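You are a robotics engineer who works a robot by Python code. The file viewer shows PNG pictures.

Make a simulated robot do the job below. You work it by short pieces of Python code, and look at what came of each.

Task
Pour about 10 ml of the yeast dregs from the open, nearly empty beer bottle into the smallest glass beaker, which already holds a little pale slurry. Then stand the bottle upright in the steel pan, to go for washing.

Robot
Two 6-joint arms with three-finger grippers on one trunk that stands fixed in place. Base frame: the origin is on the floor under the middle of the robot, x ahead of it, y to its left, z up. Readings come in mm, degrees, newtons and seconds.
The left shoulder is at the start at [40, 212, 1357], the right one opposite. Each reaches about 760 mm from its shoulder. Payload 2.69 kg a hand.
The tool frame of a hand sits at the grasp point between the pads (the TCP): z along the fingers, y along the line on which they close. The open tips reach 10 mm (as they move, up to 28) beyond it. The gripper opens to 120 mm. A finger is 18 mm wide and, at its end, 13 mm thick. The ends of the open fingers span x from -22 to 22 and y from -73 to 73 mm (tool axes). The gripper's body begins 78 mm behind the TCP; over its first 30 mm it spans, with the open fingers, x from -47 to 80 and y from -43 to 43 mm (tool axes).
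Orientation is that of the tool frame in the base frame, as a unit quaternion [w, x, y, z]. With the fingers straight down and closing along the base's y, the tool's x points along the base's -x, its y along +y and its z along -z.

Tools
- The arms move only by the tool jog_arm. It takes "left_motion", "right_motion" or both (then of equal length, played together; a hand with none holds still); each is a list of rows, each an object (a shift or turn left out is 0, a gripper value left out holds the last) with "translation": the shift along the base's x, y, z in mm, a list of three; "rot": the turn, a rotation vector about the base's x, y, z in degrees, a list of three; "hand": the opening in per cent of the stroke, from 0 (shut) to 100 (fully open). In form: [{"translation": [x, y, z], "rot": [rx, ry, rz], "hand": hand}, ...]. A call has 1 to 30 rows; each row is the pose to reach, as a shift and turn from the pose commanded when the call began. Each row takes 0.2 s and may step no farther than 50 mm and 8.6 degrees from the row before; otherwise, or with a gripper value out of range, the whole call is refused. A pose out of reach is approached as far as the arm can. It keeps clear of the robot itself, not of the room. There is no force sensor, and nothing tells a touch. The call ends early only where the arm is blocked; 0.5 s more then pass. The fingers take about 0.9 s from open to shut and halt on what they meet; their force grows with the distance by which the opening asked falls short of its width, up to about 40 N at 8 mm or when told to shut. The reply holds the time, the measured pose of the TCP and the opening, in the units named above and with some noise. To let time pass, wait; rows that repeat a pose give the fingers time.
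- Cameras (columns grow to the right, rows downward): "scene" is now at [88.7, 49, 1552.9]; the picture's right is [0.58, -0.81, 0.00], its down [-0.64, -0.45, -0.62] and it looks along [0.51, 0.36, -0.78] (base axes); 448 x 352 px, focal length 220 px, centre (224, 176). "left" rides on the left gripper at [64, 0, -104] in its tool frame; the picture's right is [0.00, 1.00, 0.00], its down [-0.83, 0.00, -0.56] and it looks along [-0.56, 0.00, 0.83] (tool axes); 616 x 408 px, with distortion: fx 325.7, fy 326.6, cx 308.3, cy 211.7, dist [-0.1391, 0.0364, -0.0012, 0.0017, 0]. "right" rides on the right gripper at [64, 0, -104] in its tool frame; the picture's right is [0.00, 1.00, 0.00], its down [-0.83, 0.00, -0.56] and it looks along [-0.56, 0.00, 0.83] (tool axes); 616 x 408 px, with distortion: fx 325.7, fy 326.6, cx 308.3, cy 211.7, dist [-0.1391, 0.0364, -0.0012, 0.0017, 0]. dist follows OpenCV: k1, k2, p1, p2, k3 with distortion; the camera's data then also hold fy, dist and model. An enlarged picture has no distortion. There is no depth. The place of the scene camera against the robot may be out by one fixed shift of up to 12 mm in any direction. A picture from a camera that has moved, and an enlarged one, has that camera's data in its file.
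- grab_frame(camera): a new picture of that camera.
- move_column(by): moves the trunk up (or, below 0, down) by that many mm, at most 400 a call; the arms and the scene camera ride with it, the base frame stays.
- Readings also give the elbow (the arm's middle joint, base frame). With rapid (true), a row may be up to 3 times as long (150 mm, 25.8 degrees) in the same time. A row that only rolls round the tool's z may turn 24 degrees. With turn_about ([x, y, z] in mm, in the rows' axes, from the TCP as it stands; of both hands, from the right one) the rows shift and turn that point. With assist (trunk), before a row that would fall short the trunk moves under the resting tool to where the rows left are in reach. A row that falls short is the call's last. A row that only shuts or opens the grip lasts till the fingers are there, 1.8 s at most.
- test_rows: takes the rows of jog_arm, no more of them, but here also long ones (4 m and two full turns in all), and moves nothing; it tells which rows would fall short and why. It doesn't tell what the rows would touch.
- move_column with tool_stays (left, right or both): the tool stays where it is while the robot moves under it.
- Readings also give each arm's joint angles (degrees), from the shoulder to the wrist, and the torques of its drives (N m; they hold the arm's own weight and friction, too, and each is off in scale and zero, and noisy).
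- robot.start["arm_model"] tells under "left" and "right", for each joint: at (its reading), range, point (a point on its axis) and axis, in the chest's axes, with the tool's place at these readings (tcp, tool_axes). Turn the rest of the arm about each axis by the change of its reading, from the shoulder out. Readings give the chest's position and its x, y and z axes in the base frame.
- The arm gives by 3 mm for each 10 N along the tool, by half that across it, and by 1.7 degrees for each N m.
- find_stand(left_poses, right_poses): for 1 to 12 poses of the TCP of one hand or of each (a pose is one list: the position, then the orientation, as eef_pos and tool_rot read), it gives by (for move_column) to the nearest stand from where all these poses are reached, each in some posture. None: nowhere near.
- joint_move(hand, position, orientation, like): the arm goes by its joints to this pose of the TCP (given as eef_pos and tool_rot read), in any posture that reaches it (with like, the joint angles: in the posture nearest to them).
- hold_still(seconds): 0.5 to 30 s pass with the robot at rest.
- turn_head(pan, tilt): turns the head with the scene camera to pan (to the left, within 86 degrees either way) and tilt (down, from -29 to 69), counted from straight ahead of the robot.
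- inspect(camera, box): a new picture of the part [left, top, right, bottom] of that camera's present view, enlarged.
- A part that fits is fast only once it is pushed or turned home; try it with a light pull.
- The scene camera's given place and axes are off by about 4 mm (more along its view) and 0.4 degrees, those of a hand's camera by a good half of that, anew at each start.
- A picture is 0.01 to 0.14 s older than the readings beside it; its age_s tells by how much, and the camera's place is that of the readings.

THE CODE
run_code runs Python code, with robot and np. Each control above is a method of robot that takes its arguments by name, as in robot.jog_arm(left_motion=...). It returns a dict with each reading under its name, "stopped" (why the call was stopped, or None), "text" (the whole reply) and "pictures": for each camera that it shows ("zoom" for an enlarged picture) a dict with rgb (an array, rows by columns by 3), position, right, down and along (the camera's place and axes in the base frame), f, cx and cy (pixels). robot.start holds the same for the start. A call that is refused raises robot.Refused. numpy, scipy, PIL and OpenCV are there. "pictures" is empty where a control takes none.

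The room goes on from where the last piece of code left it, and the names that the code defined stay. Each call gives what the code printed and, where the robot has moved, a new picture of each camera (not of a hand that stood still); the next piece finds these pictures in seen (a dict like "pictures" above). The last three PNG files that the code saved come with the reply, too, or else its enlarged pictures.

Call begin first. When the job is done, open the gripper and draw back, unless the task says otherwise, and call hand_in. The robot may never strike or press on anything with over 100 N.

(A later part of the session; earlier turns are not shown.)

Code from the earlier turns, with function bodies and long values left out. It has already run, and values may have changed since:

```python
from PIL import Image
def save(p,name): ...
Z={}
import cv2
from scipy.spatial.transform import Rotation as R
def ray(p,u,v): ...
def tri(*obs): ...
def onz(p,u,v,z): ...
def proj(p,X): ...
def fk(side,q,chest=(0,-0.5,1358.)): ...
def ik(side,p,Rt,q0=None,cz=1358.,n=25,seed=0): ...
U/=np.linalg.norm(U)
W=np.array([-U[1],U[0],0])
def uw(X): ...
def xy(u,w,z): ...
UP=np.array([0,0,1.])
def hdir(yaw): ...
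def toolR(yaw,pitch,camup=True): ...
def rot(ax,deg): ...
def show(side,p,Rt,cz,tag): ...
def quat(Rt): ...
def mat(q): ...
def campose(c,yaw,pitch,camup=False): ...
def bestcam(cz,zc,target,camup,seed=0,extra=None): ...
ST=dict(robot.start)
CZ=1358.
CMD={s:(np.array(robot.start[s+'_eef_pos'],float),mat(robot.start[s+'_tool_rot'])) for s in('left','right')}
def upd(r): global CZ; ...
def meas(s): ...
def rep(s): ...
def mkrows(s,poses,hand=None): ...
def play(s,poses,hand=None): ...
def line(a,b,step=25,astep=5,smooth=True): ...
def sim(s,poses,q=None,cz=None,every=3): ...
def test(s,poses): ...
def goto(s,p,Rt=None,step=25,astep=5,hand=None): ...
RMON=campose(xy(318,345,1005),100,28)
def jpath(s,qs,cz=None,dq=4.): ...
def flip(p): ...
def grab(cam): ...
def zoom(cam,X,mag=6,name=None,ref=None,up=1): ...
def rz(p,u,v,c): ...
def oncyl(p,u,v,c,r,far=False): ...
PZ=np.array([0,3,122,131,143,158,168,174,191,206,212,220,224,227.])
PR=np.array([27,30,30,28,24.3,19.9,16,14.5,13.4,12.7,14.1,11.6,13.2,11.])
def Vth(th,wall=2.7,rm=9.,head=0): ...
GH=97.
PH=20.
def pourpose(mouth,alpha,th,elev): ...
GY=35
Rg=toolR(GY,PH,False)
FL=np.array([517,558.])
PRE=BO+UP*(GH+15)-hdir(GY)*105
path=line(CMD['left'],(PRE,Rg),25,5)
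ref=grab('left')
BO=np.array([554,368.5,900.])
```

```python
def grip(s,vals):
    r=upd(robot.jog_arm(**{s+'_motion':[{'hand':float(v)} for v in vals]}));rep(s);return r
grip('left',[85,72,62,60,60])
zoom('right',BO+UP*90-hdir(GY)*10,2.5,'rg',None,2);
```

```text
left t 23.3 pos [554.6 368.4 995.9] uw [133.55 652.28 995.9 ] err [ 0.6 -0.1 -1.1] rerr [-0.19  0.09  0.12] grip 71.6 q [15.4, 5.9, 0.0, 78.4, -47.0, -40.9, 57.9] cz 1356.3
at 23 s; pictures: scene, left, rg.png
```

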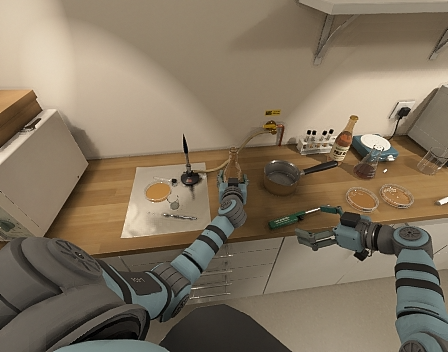

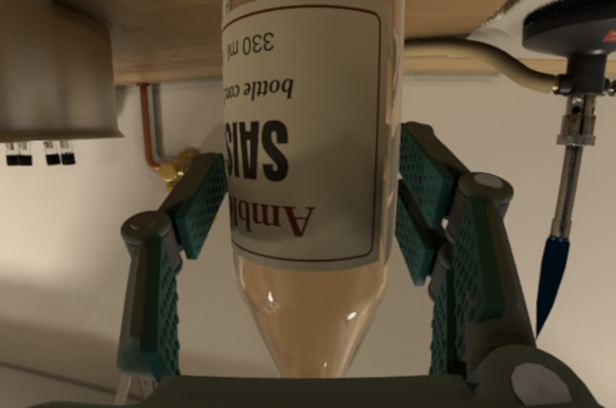

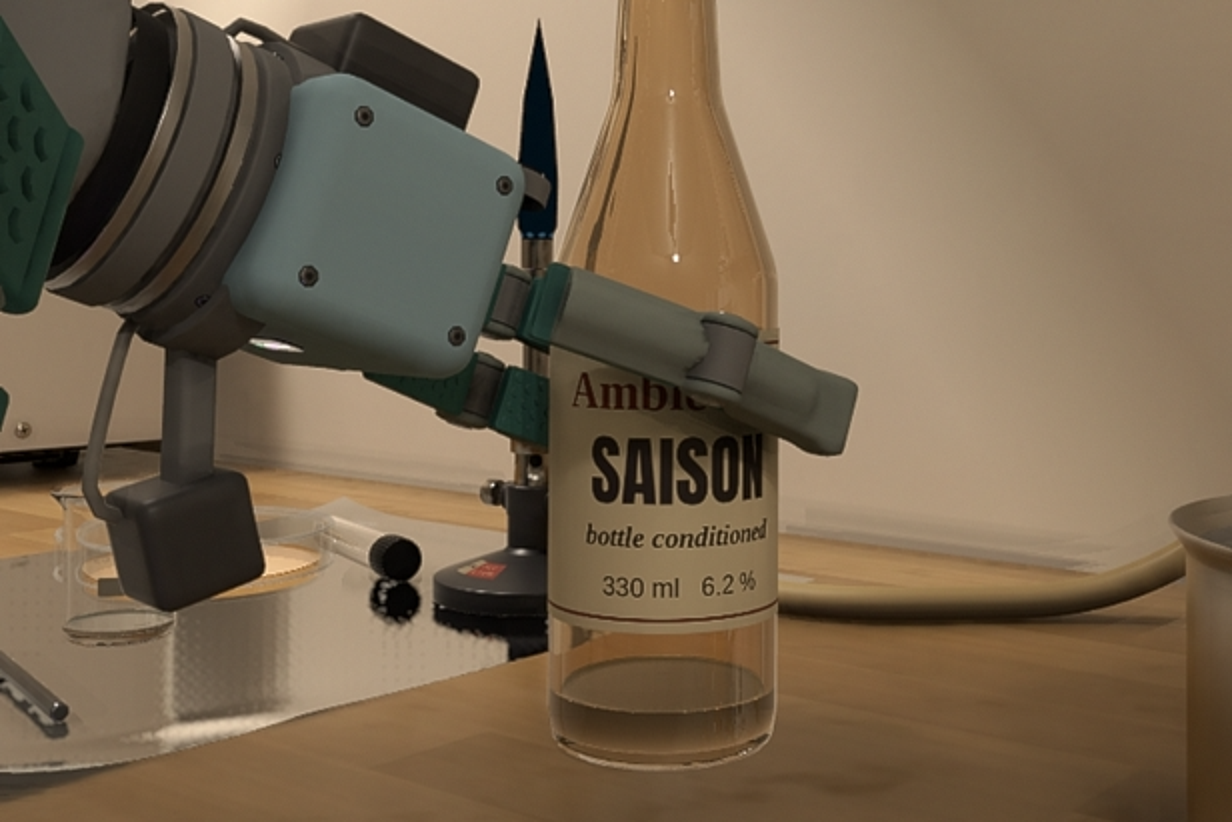

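```python
goto('left',BO+UP*GH-hdir(GY)*4,Rg,step=4)
grip('left',[56,53,50,47,44,40,35,35,35])
zoom('right',BO+UP*110,1.8,'rg',None,2);
```

```text
left t 24.0 pos [550.3 366.3 996.4] uw [131.99 647.75 996.4 ] err [-0.42  0.09 -0.6 ] rerr [-0.22  0.08 -0.03] grip 71.6 q [14.7, 5.6, 0.0, 79.7, -47.0, -41.4, 57.4] cz 1356.3
left t 26.3 pos [550.1 366.2 996.7] uw [131.91 647.54 996.7 ] err [-0.62 -0.01 -0.3 ] rerr [-0.13  0.11  0.03] grip 59.6 q [14.7, 5.6, 0.0, 79.8, -46.8, -41.5, 57.2] cz 1356.3
at 26 s; pictures: scene, left, rg.png
```

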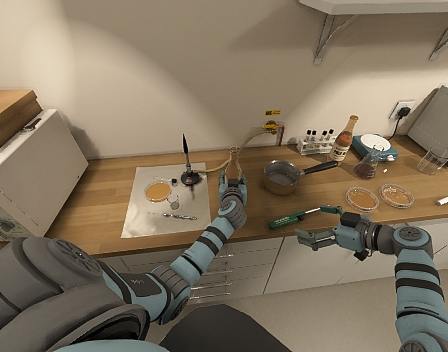

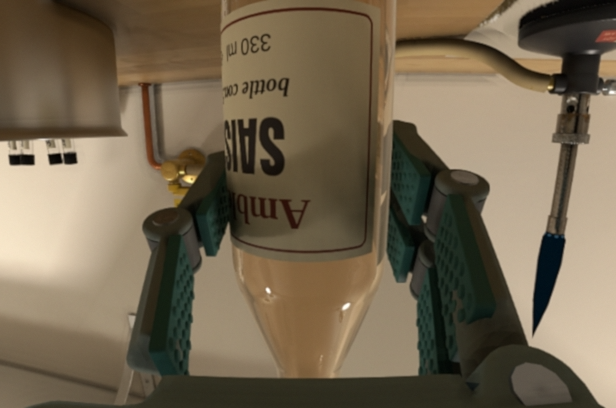

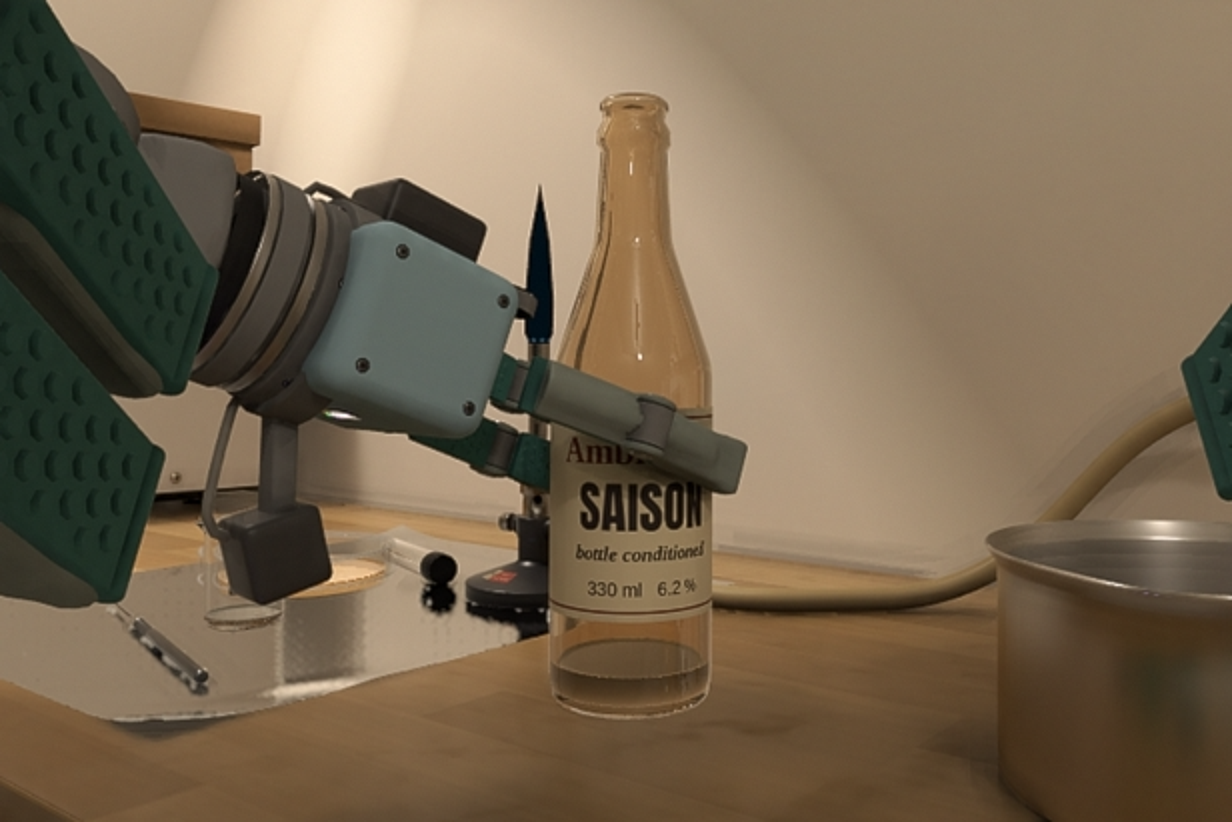

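```python
Pg_,Rg_=meas('left')
MT=Rg_.T@(np.array([553.3,368.6,1127.])-Pg_);AT=Rg_.T@UP;print(MT,AT)
REFL=grab('left');GRASP=(CMD['left'][0].copy(),CMD['left'][1].copy())
goto('left',CMD['left'][0]+UP*50,step=10)
a=grab('left');Image.fromarray(np.vstack([REFL['rgb'],a['rgb']])).save('cmp.png')
zoom('right',BO+UP*160,1.8,'rg',None,2);
```

```text
[-123.69    0.04  -41.17] [-0.94 -0.   -0.34]
left t 29.0 pos [ 551.9  367.4 1048.3] uw [ 132.34  649.66 1048.3 ] err [1.18 1.19 1.3 ] rerr [ 0.01 -0.01  0.1 ] grip 59.6 q [15.5, 6.4, 0.0, 91.0, -38.3, -50.1, 45.9] cz 1356.3
at 29 s; pictures: scene, left, cmp.png, rg.png
```

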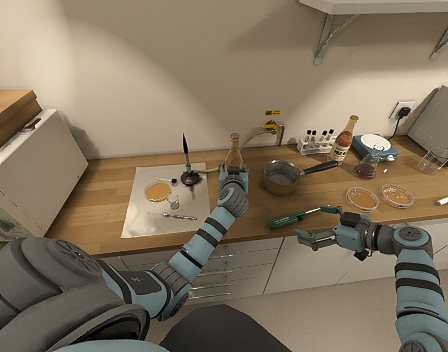

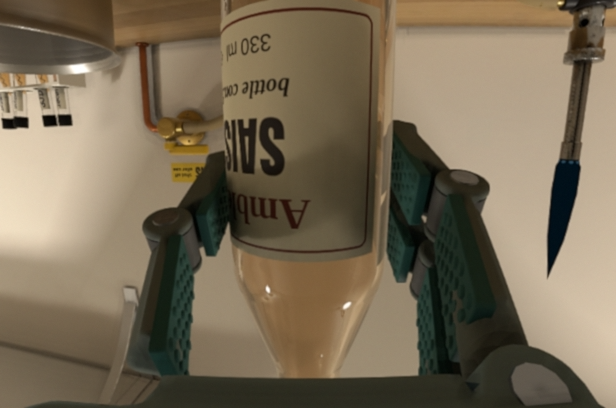

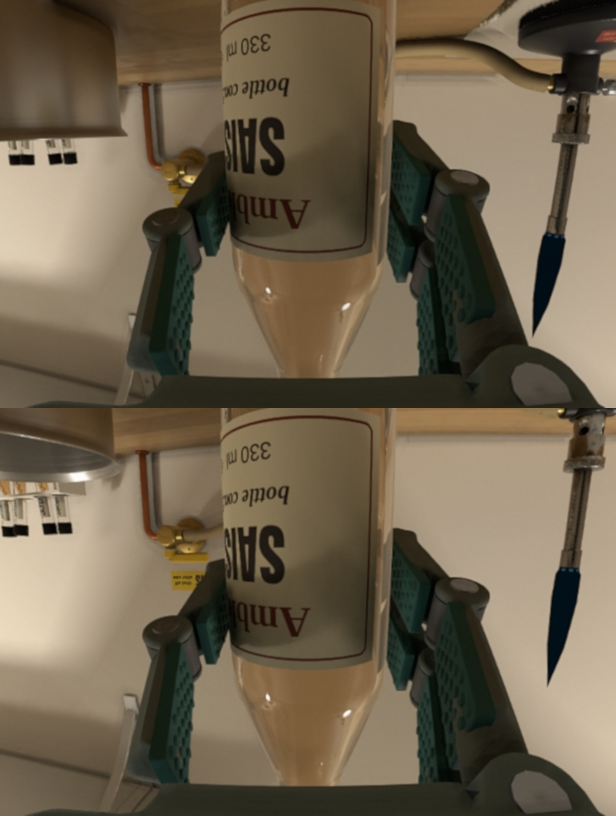

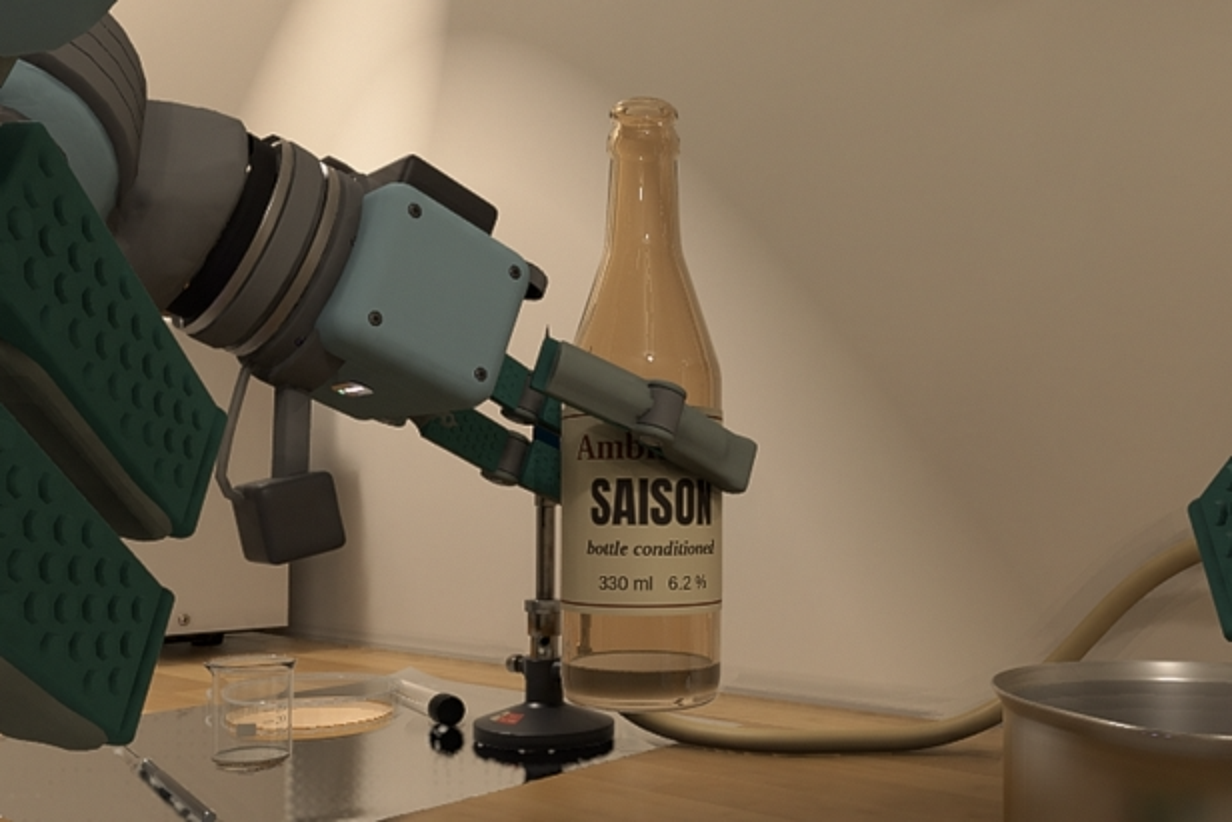

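```python
def bR(alpha,th,elev):
    h=U*np.cos(np.radians(alpha))+W*np.sin(np.radians(alpha));n=np.cross(UP,h)
    return rot(n,th)@rot(UP,-elev)@toolR(np.degrees(np.arctan2(n[1],n[0])),PH,False)
def bym(m,alpha,th,elev):
    Rt=bR(alpha,th,elev);return np.array(m,float)-Rt@MT,Rt
BKC=np.array([380.5,505.3,950.])
def bpts(p,Rt):
    m=p+Rt@MT;a=Rt@AT;e1=np.cross(a,Rt[:,1]);e1/=np.linalg.norm(e1);e2=np.cross(a,e1)
    z=np.r_[np.arange(0,227,4.),212,224,227];r=np.interp(z,PZ,PR);t=np.linspace(0,2*np.pi,25)[:-1]
    return (m+np.outer(z-227,a))[:,None,:]+r[:,None,None]*(np.cos(t)[:,None]*e1+np.sin(t)[:,None]*e2)[None]
import itertools
def box(xs,ys,zs): return np.array(list(itertools.product(np.linspace(*xs,4),np.linspace(*ys,4),np.linspace(*zs,4))))
HP=np.vstack([box((-22,22),(-45,45),(0,27)),box((-22,22),(-60,60),(-78,-5)),box((-55,47),(-45,45),(-165,-78)),box((47,88),(-18,18),(-130,-90))])
def dcyl(X,c,r,ztop):
    dr=np.maximum(np.linalg.norm(X[:,:2]-c[:2],axis=1)-r,0);dz=np.maximum(X[:,2]-ztop,0);return np.hypot(dr,dz).min()
def clear(p,Rt):
    B=bpts(p,Rt).reshape(-1,3);Hh=HP@Rt.T+p
    return dict(bk=dcyl(B,BKC,19,950),bkH=dcyl(Hh,BKC,19,950),fl=min(dcyl(B,FL,0,3000),dcyl(Hh,FL,0,3000)),zB=B[:,2].min()-900,zH=Hh[:,2].min()-900)
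def keypath(keys,step=15,astep=4):
    out=[];a=CMD['left']
    for k in keys: out+=line(a,k,step,astep,smooth=False);a=k
    return out
keys=[(xy(90,595,1070),bR(-10,8,0)),(xy(-50,590,1072),bR(-5,45,8)),(xy(-160,600,1060),bR(0,68,25)),bym(BKC+UP*70,0,78,38)]
path=keypath(keys);print(len(path))
sim('left',path,every=4)
for k in path[::3]+[path[-1]]:print({a:round(float(b)) for a,b in clear(*k).items()})
test('left',path)
for th,h in((85,30),(90,22),(94,19),(98,18)):
    k=bym(BKC+UP*h-U*4,0,th,40);print(th,{a:round(float(b),1) for a,b in clear(*k).items()},ik('left',*k,[-15,51,0,100,-3,-81,-23],CZ))
```

```text
29
0 [ 13.   6.   0.  95. -38. -52.  44.] e0.0 tcp [ 124.  637. 1052.] wr [  89.  433. 1127.] el [ -77.  266. 1079.]
4 [  5.   5.   0. 110. -39. -59.  34.] e0.0 tcp [  90.  595. 1070.] wr [  64.  389. 1145.] el [-100.  232. 1068.]
8 [ -1.  13.   0. 117. -37. -66.  24.] e0.0 tcp [  34.  593. 1071.] wr [  25.  387. 1148.] el [-149.  240. 1070.]
12 [ -8.  22.   0. 121. -35. -71.  17.] e0.0 tcp [ -22.  591. 1072.] wr [ -15.  384. 1148.] el [-204.  250. 1083.]
16 [-15.  36.   0. 125. -28. -78.  16.] e0.0 tcp [ -78.  592. 1069.] wr [ -59.  390. 1153.] el [-268.  275. 1120.]
20 [-26.  56.   0. 125. -14. -82.  22.] e0.0 tcp [-133.  598. 1063.] wr [-102.  404. 1165.] el [-325.  319. 1198.]
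24 [-37.  72.   0. 120.  -3. -76.  29.] e0.0 tcp [-178.  608. 1038.] wr [-138.  428. 1159.] el [-340.  353. 1267.]
28 [-36.  70.   0. 108.   4. -65.  16.] e0.0 tcp [-214.  624.  995.] wr [-167.  461. 1135.] el [-340.  349. 1260.]
{'bk': 160, 'bkH': 155, 'fl': 140, 'zB': 54, 'zH': 99}
{'bk': 130, 'bkH': 147, 'fl': 145, 'zB': 66, 'zH': 112}
{'bk': 88, 'bkH': 132, 'fl': 138, 'zB': 70, 'zH': 118}
{'bk': 52, 'bkH': 119, 'fl': 129, 'zB': 72, 'zH': 122}
{'bk': 32, 'bkH': 98, 'fl': 130, 'zB': 78, 'zH': 119}
{'bk': 39, 'bkH': 69, 'fl': 137, 'zB': 85, 'zH': 115}
{'bk': 68, 'bkH': 61, 'fl': 142, 'zB': 89, 'zH': 109}
{'bk': 89, 'bkH': 68, 'fl': 145, 'zB': 94, 'zH': 105}
{'bk': 78, 'bkH': 60, 'fl': 139, 'zB': 78, 'zH': 83}
{'bk': 60, 'bkH': 75, 'fl': 135, 'zB': 53, 'zH': 53}
{'bk': 51, 'bkH': 84, 'fl': 136, 'zB': 44, 'zH': 43}
every row is in reach
85 {'bk': 14.7, 'bkH': 78.6, 'fl': 137.7, 'zB': 30.5, 'zH': 16.5} (array([-26.06,  57.93,   0.  , 102.05,  -0.68, -68.7 ,  -2.2 ]), np.float64(2.3877870638409664e-13))
90 {'bk': 7.9, 'bkH': 75.9, 'fl': 137.6, 'zB': 41.8, 'zH': 18.7} (array([-22.83,  54.48,   0.  , 101.79,  -4.02, -73.18,  -8.85]), np.float64(1.4046068599964801e-12))
94 {'bk': 6.1, 'bkH': 75.2, 'fl': 137.6, 'zB': 46.5, 'zH': 24.1} (array([-20.62,  52.38,   0.  , 102.05,  -6.67, -76.86, -13.7 ]), np.float64(2.88385943784952e-13))
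98 {'bk': 5.4, 'bkH': 75.6, 'fl': 137.6, 'zB': 53.0, 'zH': 31.7} (array([-18.53,  50.52,   0.  , 102.49,  -9.45, -80.49, -18.5 ]), np.float64(9.76440184040431e-12))
at 29 s; pictures: scene
```

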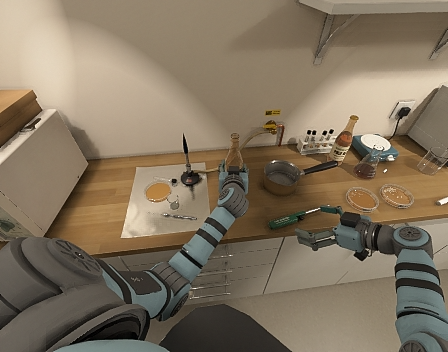

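```python
def resample(poses,n):
    poses=[CMD['left']]+poses;m=len(poses)-1;out=[]
    for t in (1-np.cos(np.pi*np.arange(1,n+1)/n))/2*m:
        i=min(int(t),m-1);f=t-i;(p0,Ra),(p1,Rb)=poses[i],poses[i+1]
        out.append((p0+(p1-p0)*f,R.from_rotvec(R.from_matrix(Rb@Ra.T).as_rotvec()*f).as_matrix()@Ra))
    return out
play('left',resample(path[:16],30));rep('left')
play('left',resample(path[16:],30));rep('left')
pr=line(CMD['right'],RMON,20,4);print(robot.test_rows(right_motion=mkrows('right',pr))['text'])
```

```text
left t 35.3 pos [ 372.   464.1 1071. ] uw [ -63.41  591.4  1071.  ] err [ 0.35 -0.13  0.5 ] rerr [ 0.2  -0.12  0.3 ] grip 59.6 q [-13.2, 30.7, 0.0, 124.1, -31.8, -75.9, 14.8] cz 1356.1
left t 41.5 pos [287.6 593.9 996.2] uw [-214.78  623.94  996.2 ] err [-0.16  0.45  1.14] rerr [-0.27  0.19 -0.04] grip 59.6 q [-36.2, 71.2, 0.0, 108.1, 4.0, -65.4, 17.1] cz 1356.1
every row is in reach
at 41 s; pictures: scene, left
```

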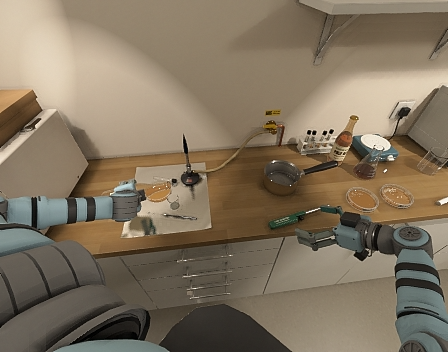

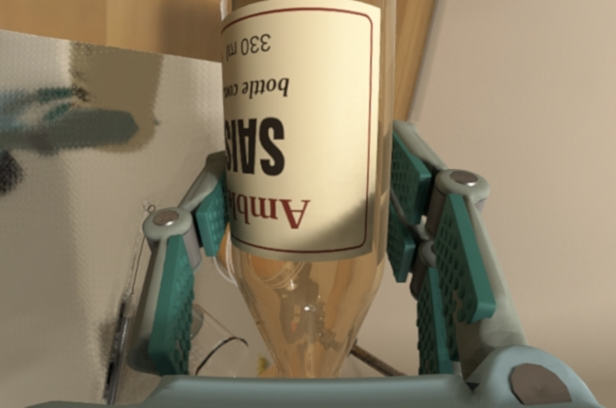

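```python
RMON2=campose(xy(322,347,1000),101,31)
pr=line(CMD['right'],RMON2,20,4);t=robot.test_rows(right_motion=mkrows('right',pr))['text'];print(t)
if 'every row' not in t: pr=line(CMD['right'],RMON,20,4)
play('right',pr);rep('right');rep('left')
def mouth():
    p,Rt=meas('left');return p+Rt@MT,Rt@AT
m,a=mouth();print(m,uw(m),np.degrees(np.arccos(a[2])))
RREF=grab('right');SREF=grab('scene')
zoom('right',BKC+UP*25,3.2,'r1',RREF,2);zoom('scene',BKC+UP*25,6,'s1',SREF,2);zoom('right',BKC+UP*45-U*90,2,'r2',RREF,2)
print(proj(Z['r1'],[m,BKC])*2,proj(Z['s1'],[m,BKC])*2)
```

```text
every row is in reach
right t 43.8 pos [ 449.1  138.7 1000.2] uw [ 220.69  415.   1000.2 ] err [-0.6  -0.21 -1.09] rerr [-0.   -0.02  0.08] grip 120.1 q [49.9, -18.3, 0.0, 24.2, 48.8, -77.5, -99.3] cz 1356.1
left t 43.8 pos [287.6 593.9 996.2] uw [-214.78  623.94  996.2 ] err [-0.16  0.45  1.14] rerr [-0.27  0.19 -0.04] grip 59.6 q [-36.2, 71.3, 0.0, 108.1, 4.1, -65.4, 17.1] cz 1356.1
[ 380.36  505.79 1021.25] [ -86.88  626.85 1021.25] 77.87333581713229
[[613.52 214.65]
 [612.65 509.2 ]] [[420.81 242.13]
 [462.49 404.44]]
at 44 s; pictures: scene, right, r1.png, s1.png, r2.png
```

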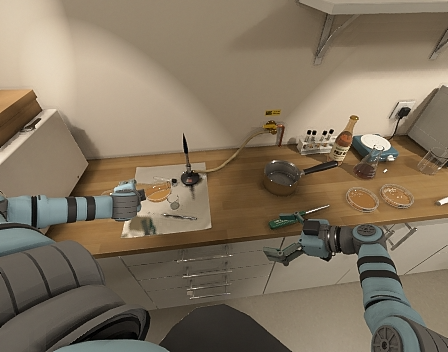

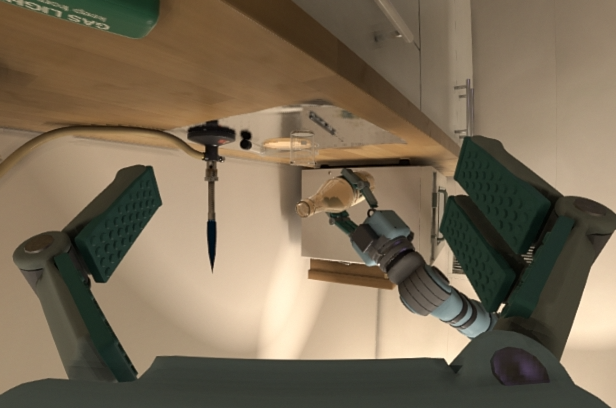

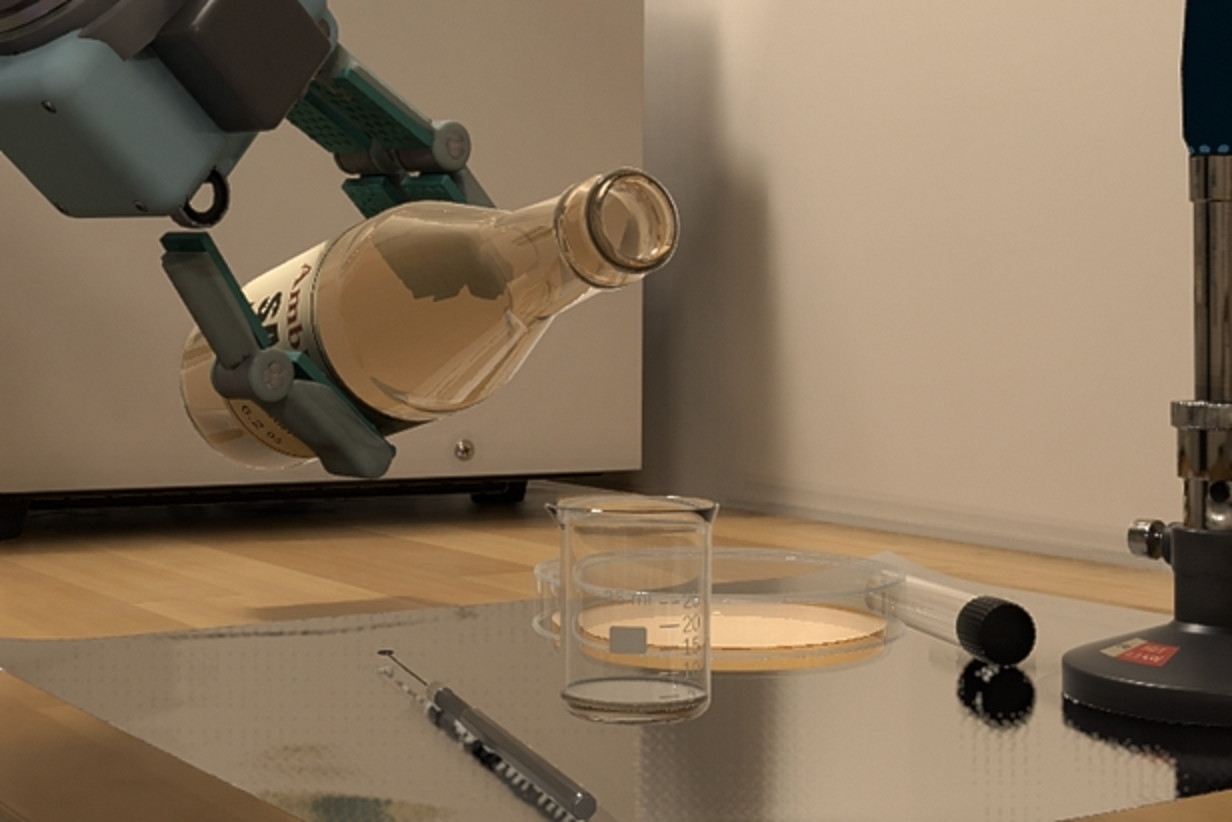

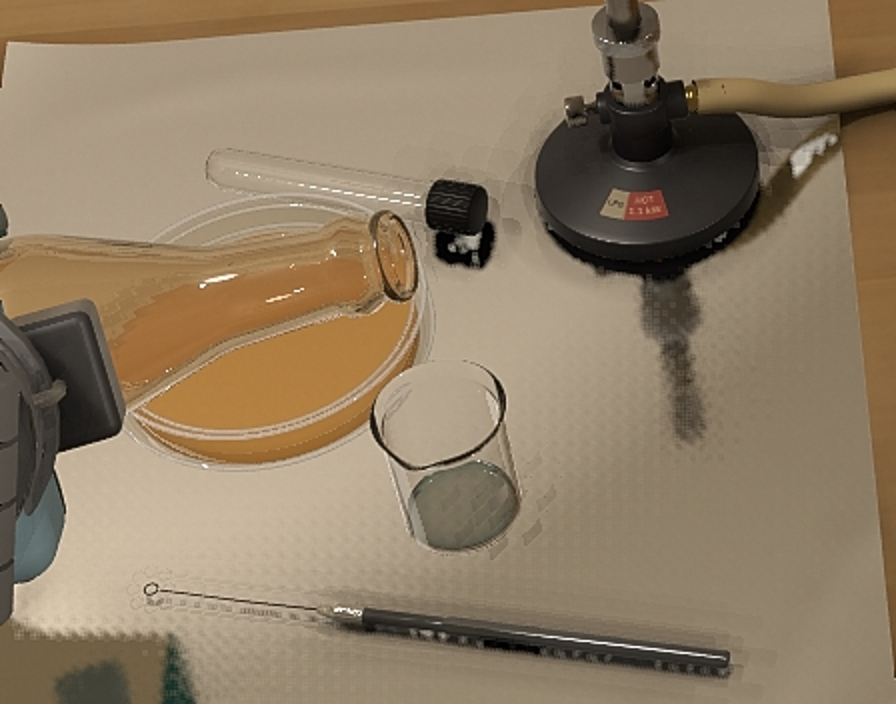

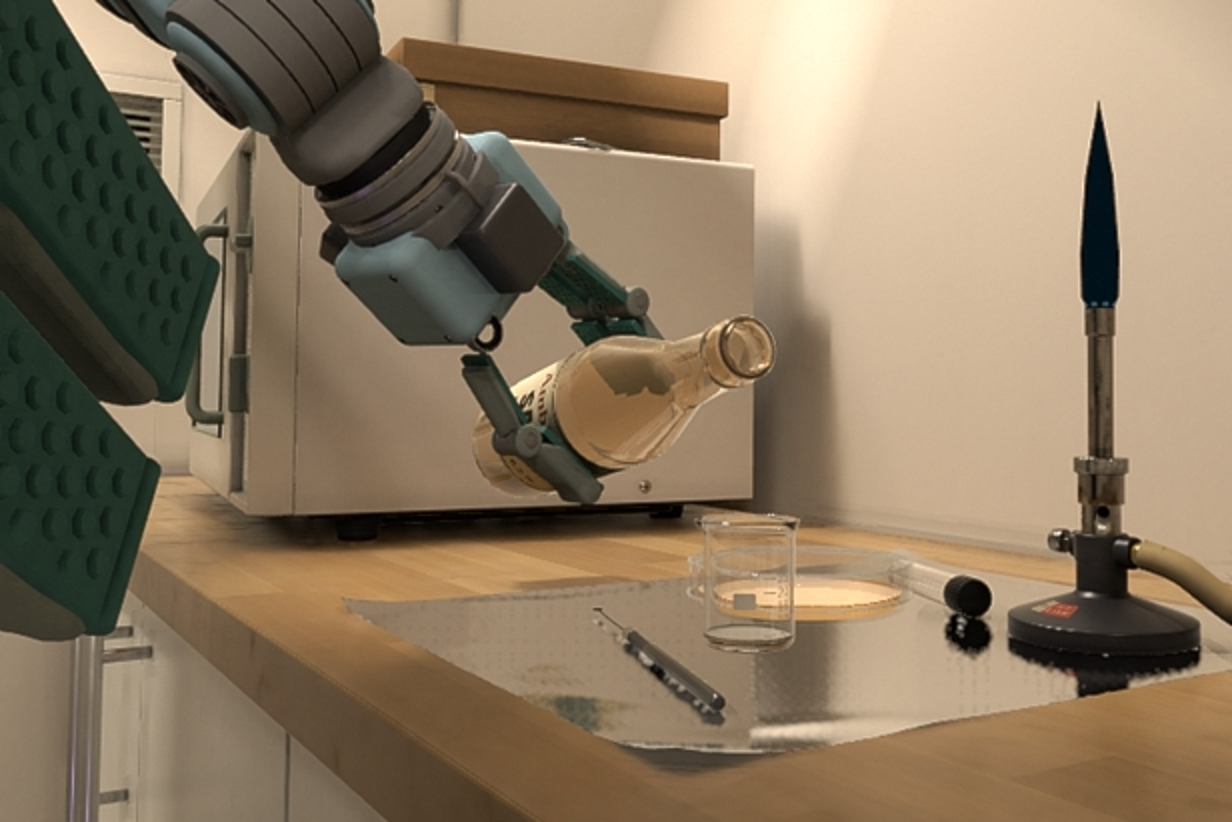

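```python
def pour_to(th,h,du=-2.5,dw=0.3,n=None,elev=40):
    k=bym(BKC+UP*h+U*du+W*dw,0,th,elev)
    ps=line(CMD['left'],k,6,1.0) if n is None else resample([k],n)
    c=clear(*k);assert c['bk']>3 and c['zH']>12,c
    play('left',ps);m,a=mouth();print('t',ST['clock'],'cmd',th,'tilt %.2f'%np.degrees(np.arccos(a[2])),'mouth rel',uw(m)-uw(BKC),ST['left_joint angles'])
pour_to(86,42);pour_to(90,28)
zoom('right',BKC+UP*15-U*30,3.2,'r2',RREF,2);zoom('scene',BKC+UP*10,6,'s1',SREF,2);zoom('right',BKC-UP*5,4.5,'r1',RREF,2)
m,a=mouth();print(proj(Z['r1'],[m,BKC])*2,proj(Z['s1'],[m,BKC])*2)
```

```text
t 46.7 cmd 86 tilt 85.83 mouth rel [-2.66 -0.33 43.01] [-27.2, 61.0, 0.0, 105.1, 1.2, -71.8, -1.1]
t 48.5 cmd 90 tilt 89.88 mouth rel [-2.34 -0.22 27.71] [-23.3, 55.7, 0.0, 103.3, -3.1, -74.3, -8.3]
[[606.73 213.96]
 [614.88 376.65]] [[427.05 315.73]
 [450.13 374.73]]
at 49 s; pictures: scene, left, r2.png, s1.png, r1.png
```

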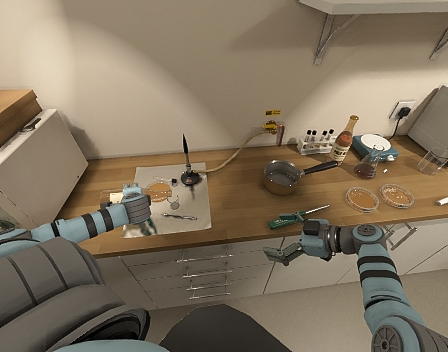

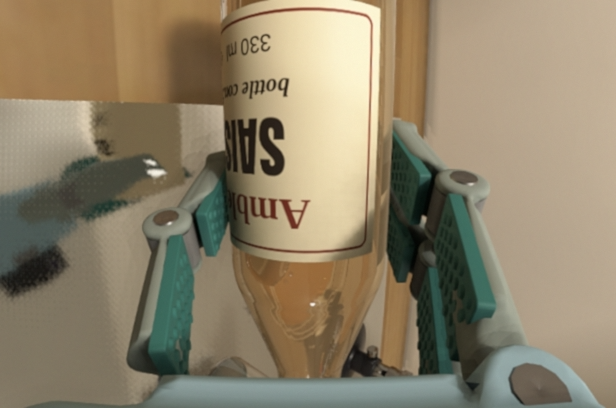

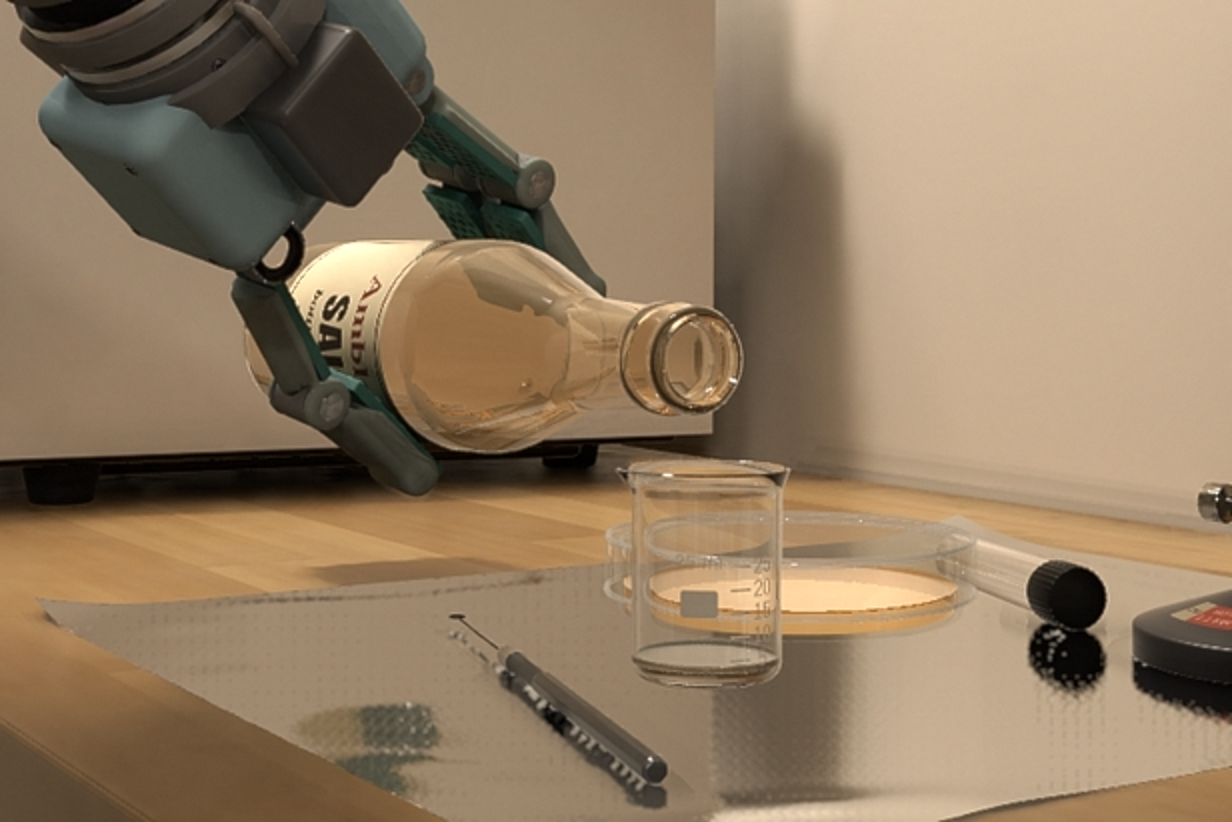

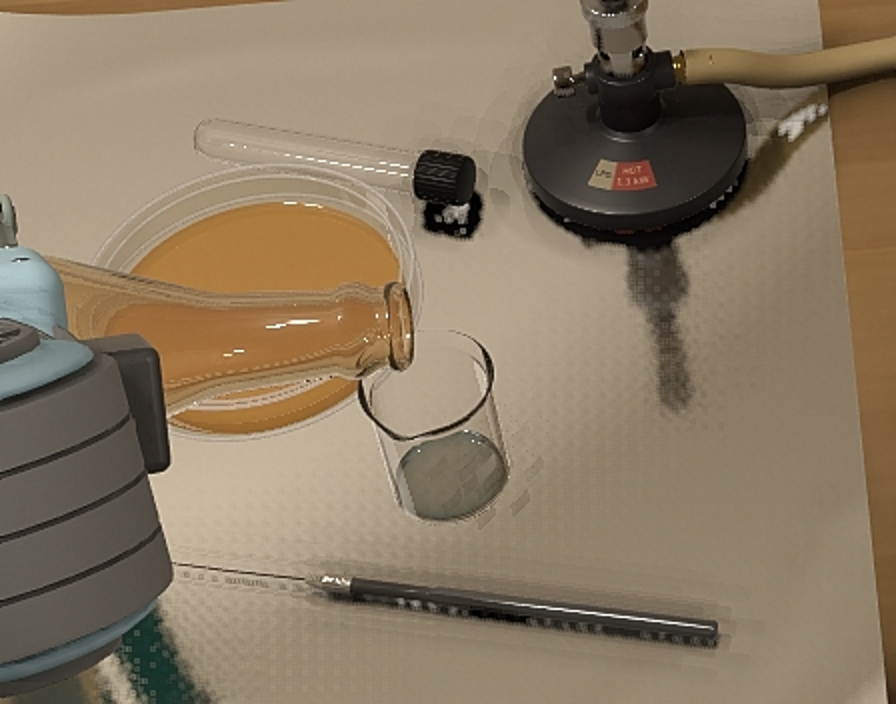

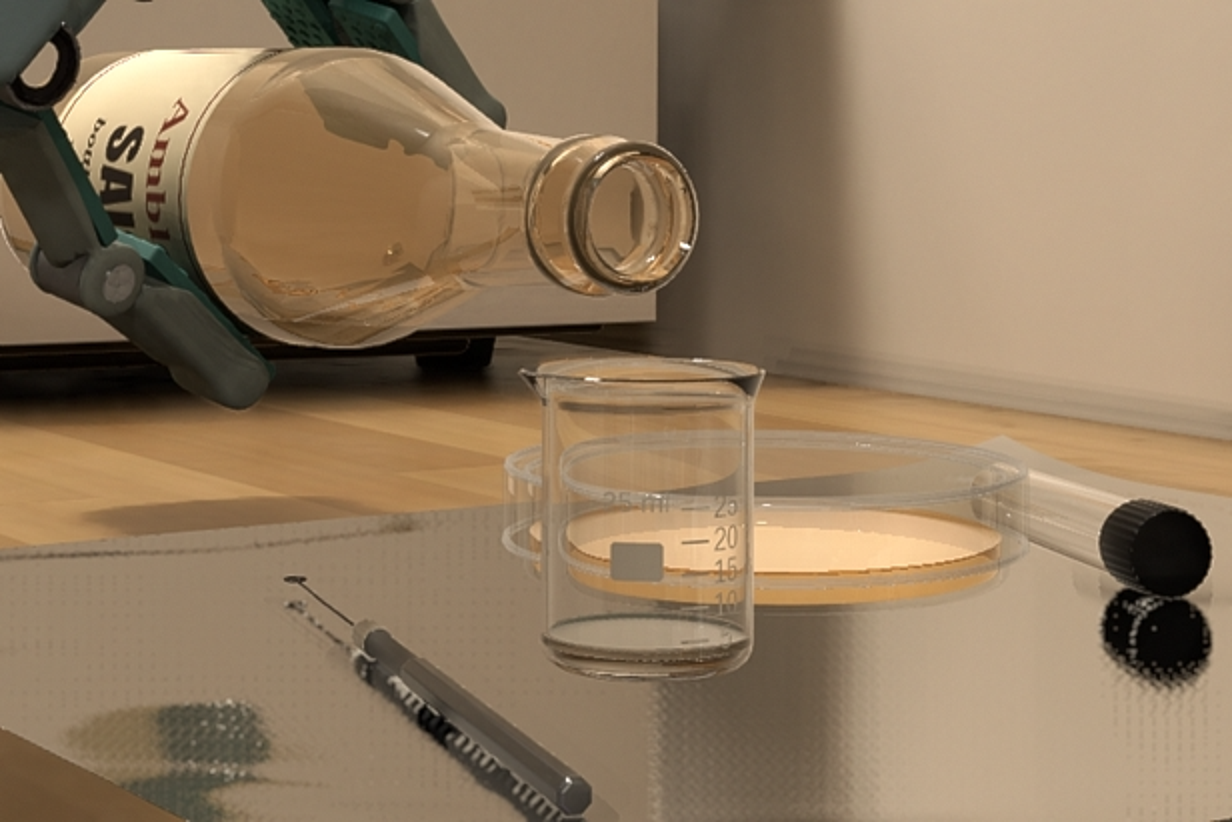

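```python
u_,v_=proj(RREF,BKC-UP*12+np.array([5,0,0]))[0];BOX=[int(round(u_-51)),int(round(v_-34)),int(round(u_+51)),int(round(v_+34))];print(BOX)
LOG=[]
def snap(tag=''):
    r=robot.inspect(camera='right',box=BOX);p=flip(r['pictures']['zoom']);LOG.append((tag,r.get('clock'),p));return p
pour_to(91.5,22,du=-2,dw=0.6)
B0=snap('base')
Image.fromarray(B0['rgb']).resize((1232,822),Image.BICUBIC).save('b0.png')
Image.fromarray(B0['rgb'][240:411,220:400]).resize((180*6,171*6),Image.BICUBIC).save('b0c.png')
```

```text
[252, 122, 354, 190]
t 50.1 cmd 91.5 tilt 91.22 mouth rel [-1.37 -1.54 22.85] [-22.1, 53.8, 0.0, 102.8, -4.9, -75.3, -10.6]
at 51 s; pictures: scene, b0.png, b0c.png
```

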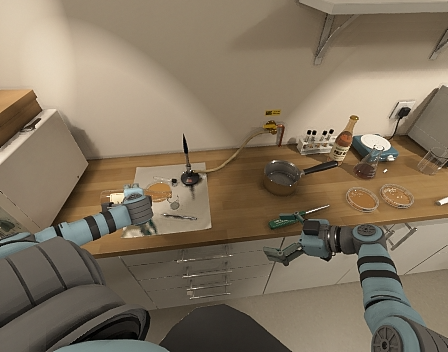

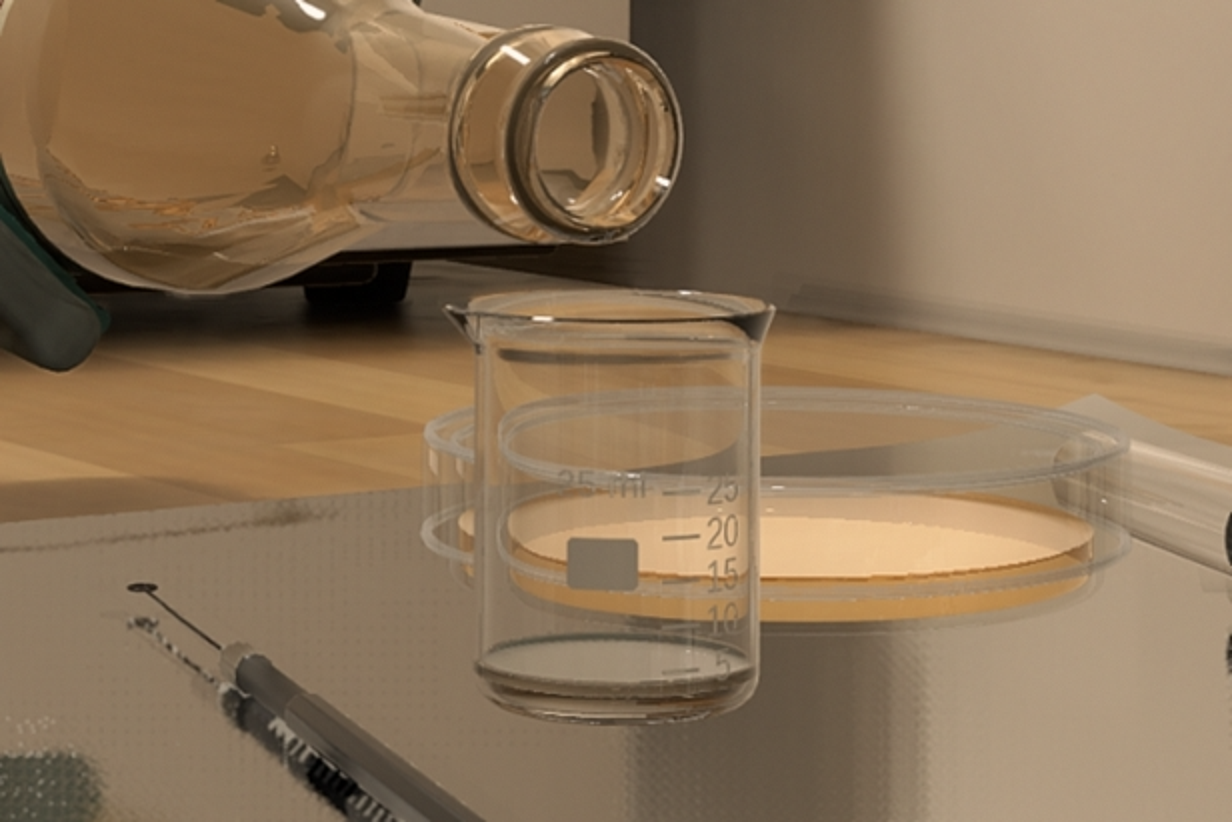

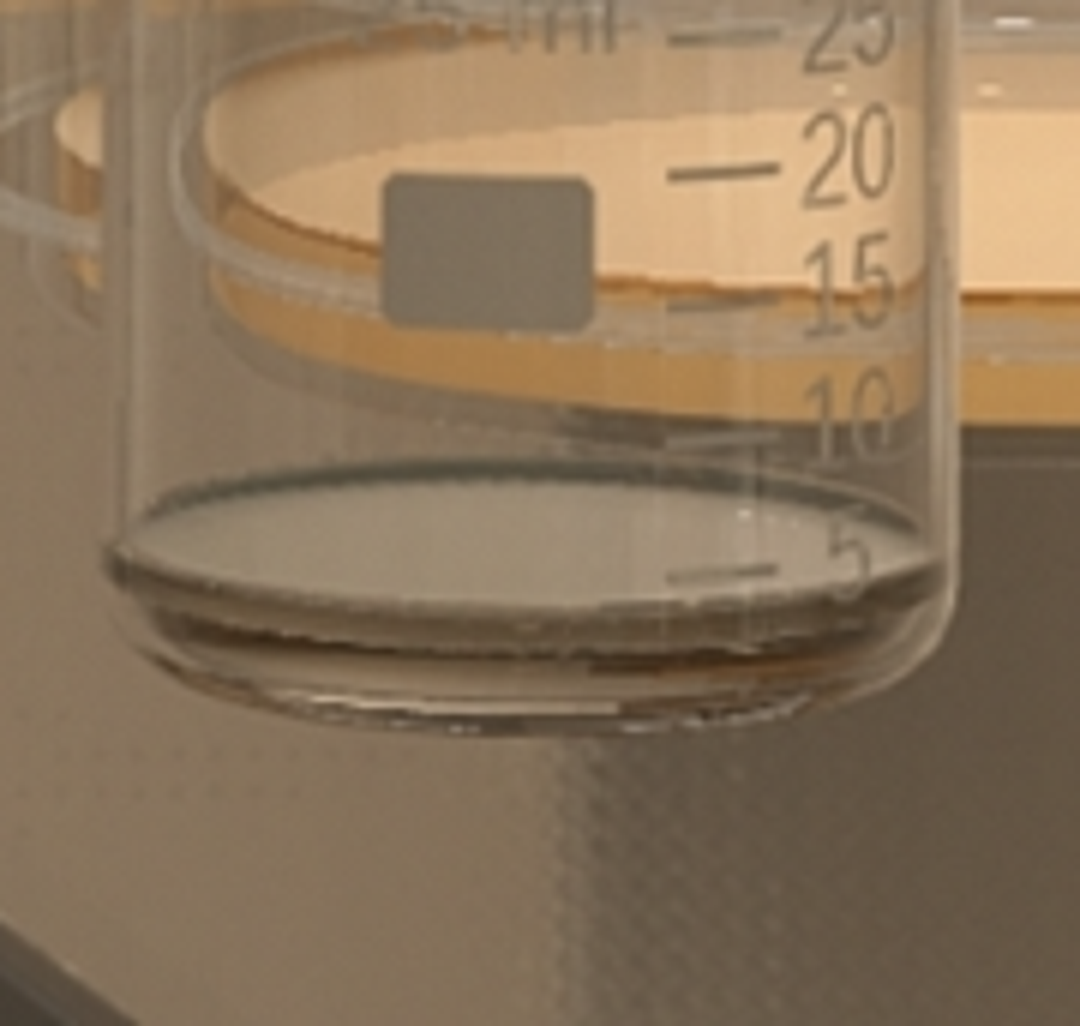

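```python
def gray(p): return cv2.GaussianBlur(p['rgb'].astype(np.float32).mean(2),(0,0),1.2)
def change(a,b):
    A,B=gray(a),gray(b);B*=A[:, 420:].mean()/B[:,420:].mean();d=np.abs(A-B)
    return float(d[305:345,250:370].mean()),float((d[165:300,250:370]>10).mean()*100)
def sheet(items,name='sheet.png',crop=(40,380,200,410),up=2):
    ims=[]
    for tag,t,p in items:
        im=cv2.resize(p['rgb'][crop[0]:crop[1],crop[2]:crop[3]],None,fx=up,fy=up,interpolation=cv2.INTER_CUBIC).copy()
        cv2.putText(im,f'{tag}',(5,22),0,.7,(255,255,255),2);ims.append(im)
    Image.fromarray(np.hstack(ims)).save(name)
TH=91.5
for th in (92,92.5,93,93.5,94):
    TH=th;pour_to(th,21,du=-2,dw=1.0,n=3)
    upd(robot.hold_still(seconds=1.0));p=snap(str(th));c=change(B0,p);print('   change',c)
    if c[0]>3 or c[1]>1.5:break
sheet(LOG[-3:])
```

```text
t 51.6 cmd 92 tilt 91.57 mouth rel [-2.81 -0.59 20.27] [-21.9, 53.4, 0.0, 102.3, -5.4, -75.1, -11.1]
   change (0.3081826865673065, 0.0)
t 53.8 cmd 92.5 tilt 92.14 mouth rel [-3.59  0.4  20.65] [-21.6, 53.4, 0.0, 102.5, -5.4, -75.7, -11.6]
   change (0.7870243191719055, 0.07407407407407407)
t 56.0 cmd 93 tilt 92.98 mouth rel [-1.45  0.79 20.66] [-20.7, 52.7, 0.0, 102.4, -5.9, -76.5, -13.1]
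   change (0.601208508014679, 0.0)
t 58.1 cmd 93.5 tilt 93.45 mouth rel [-2.17  0.3  21.09] [-20.7, 52.7, 0.0, 102.7, -6.2, -77.1, -13.4]
   change (0.5528018474578857, 0.0)
t 60.4 cmd 94 tilt 93.80 mouth rel [-1.73  1.03 21.  ] [-20.6, 52.6, 0.0, 102.8, -6.4, -77.5, -13.8]
   change (0.4667864441871643, 0.0)
at 62 s; pictures: scene, left, sheet.png
```

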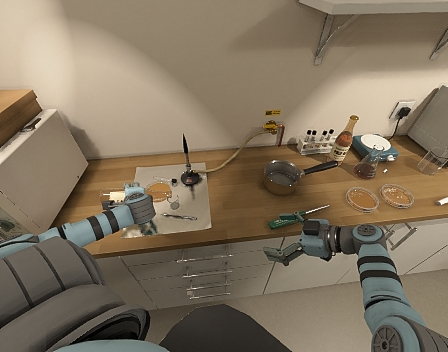

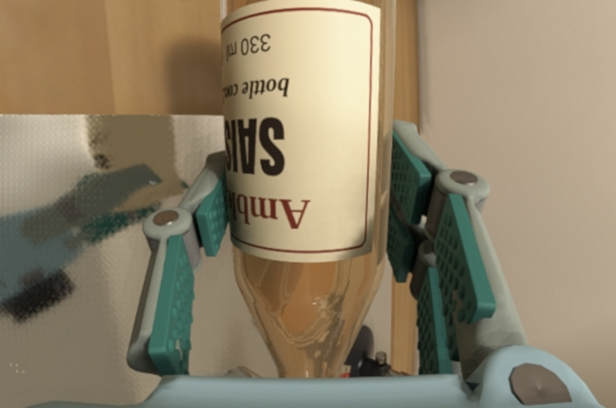

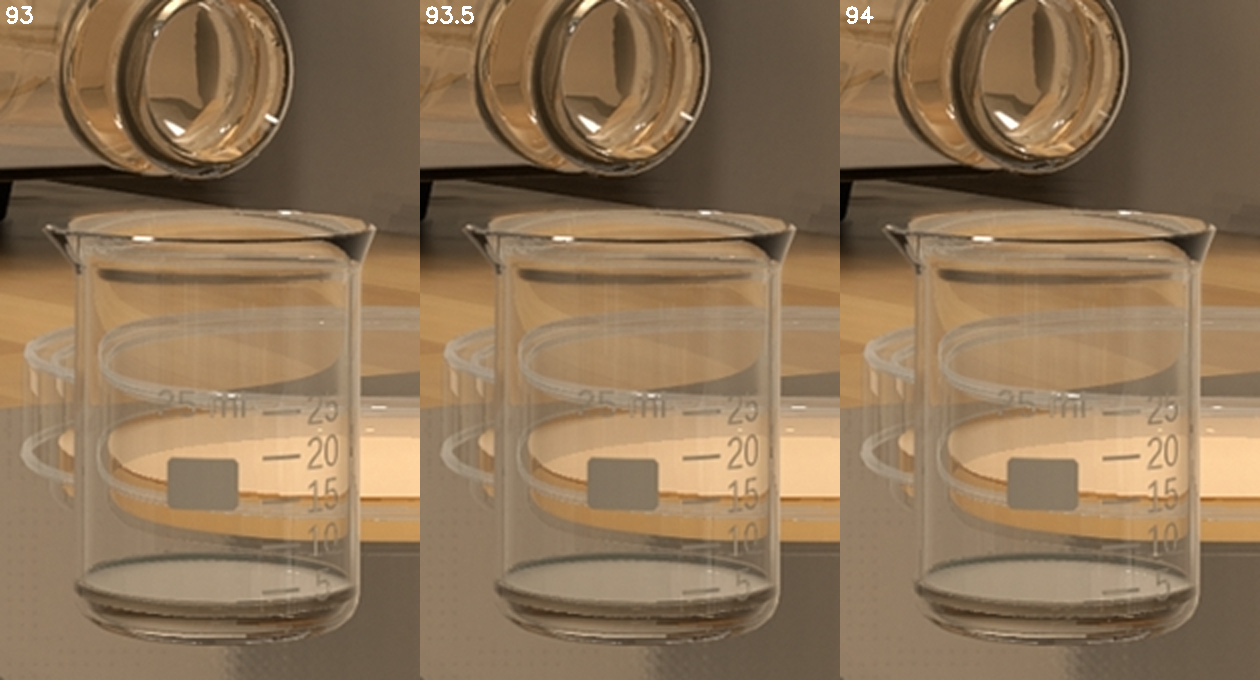

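```python
for th in (94.4,94.8,95.2,95.6,96.0,96.4):
    TH=th;pour_to(th,20,du=-2,dw=1.0,n=3)
    p=snap(str(th)+'a');ca=change(B0,p)
    upd(robot.hold_still(seconds=1.0));p=snap(str(th));c=change(B0,p);print('   change',ca,c)
    if c[0]>2 or c[1]>1.0 or ca[1]>1:break
sheet(LOG[-3:])
```

```text
t 62.4 cmd 94.4 tilt 94.45 mouth rel [-2.44  0.3  19.62] [-20.1, 52.0, 0.0, 102.7, -7.0, -77.9, -14.6]
   change (0.5006033182144165, 0.0) (0.4617151916027069, 0.0)
t 65.0 cmd 94.8 tilt 94.77 mouth rel [-2.94  1.92 18.8 ] [-19.9, 51.8, 0.0, 102.4, -7.3, -77.9, -15.1]
   change (0.49040690064430237, 0.0) (0.7317861914634705, 0.1111111111111111)
t 67.6 cmd 95.2 tilt 95.23 mouth rel [-2.33 -0.48 17.87] [-19.7, 51.6, 0.0, 102.6, -7.6, -78.4, -15.5]
   change (0.5813021063804626, 0.0) (0.5806382894515991, 0.0)
t 70.4 cmd 95.6 tilt 95.19 mouth rel [-1.9   0.59 20.85] [-19.8, 51.9, 0.0, 102.9, -7.3, -78.7, -15.5]
   change (0.5912535786628723, 0.10493827160493827) (0.3936247229576111, 0.0)
t 73.1 cmd 96.0 tilt 95.63 mouth rel [-1.59  0.38 20.36] [-19.4, 51.5, 0.0, 102.9, -7.7, -79.1, -16.2]
   change (0.662828266620636, 0.0925925925925926) (0.38052380084991455, 0.0)
t 75.9 cmd 96.4 tilt 96.19 mouth rel [-0.4   1.44 18.8 ] [-19.1, 51.1, 0.0, 102.9, -8.2, -79.6, -16.9]
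   change (0.8331447243690491, 0.15432098765432098) (0.5663232207298279, 0.0)
at 78 s; pictures: scene, left, sheet.png
```

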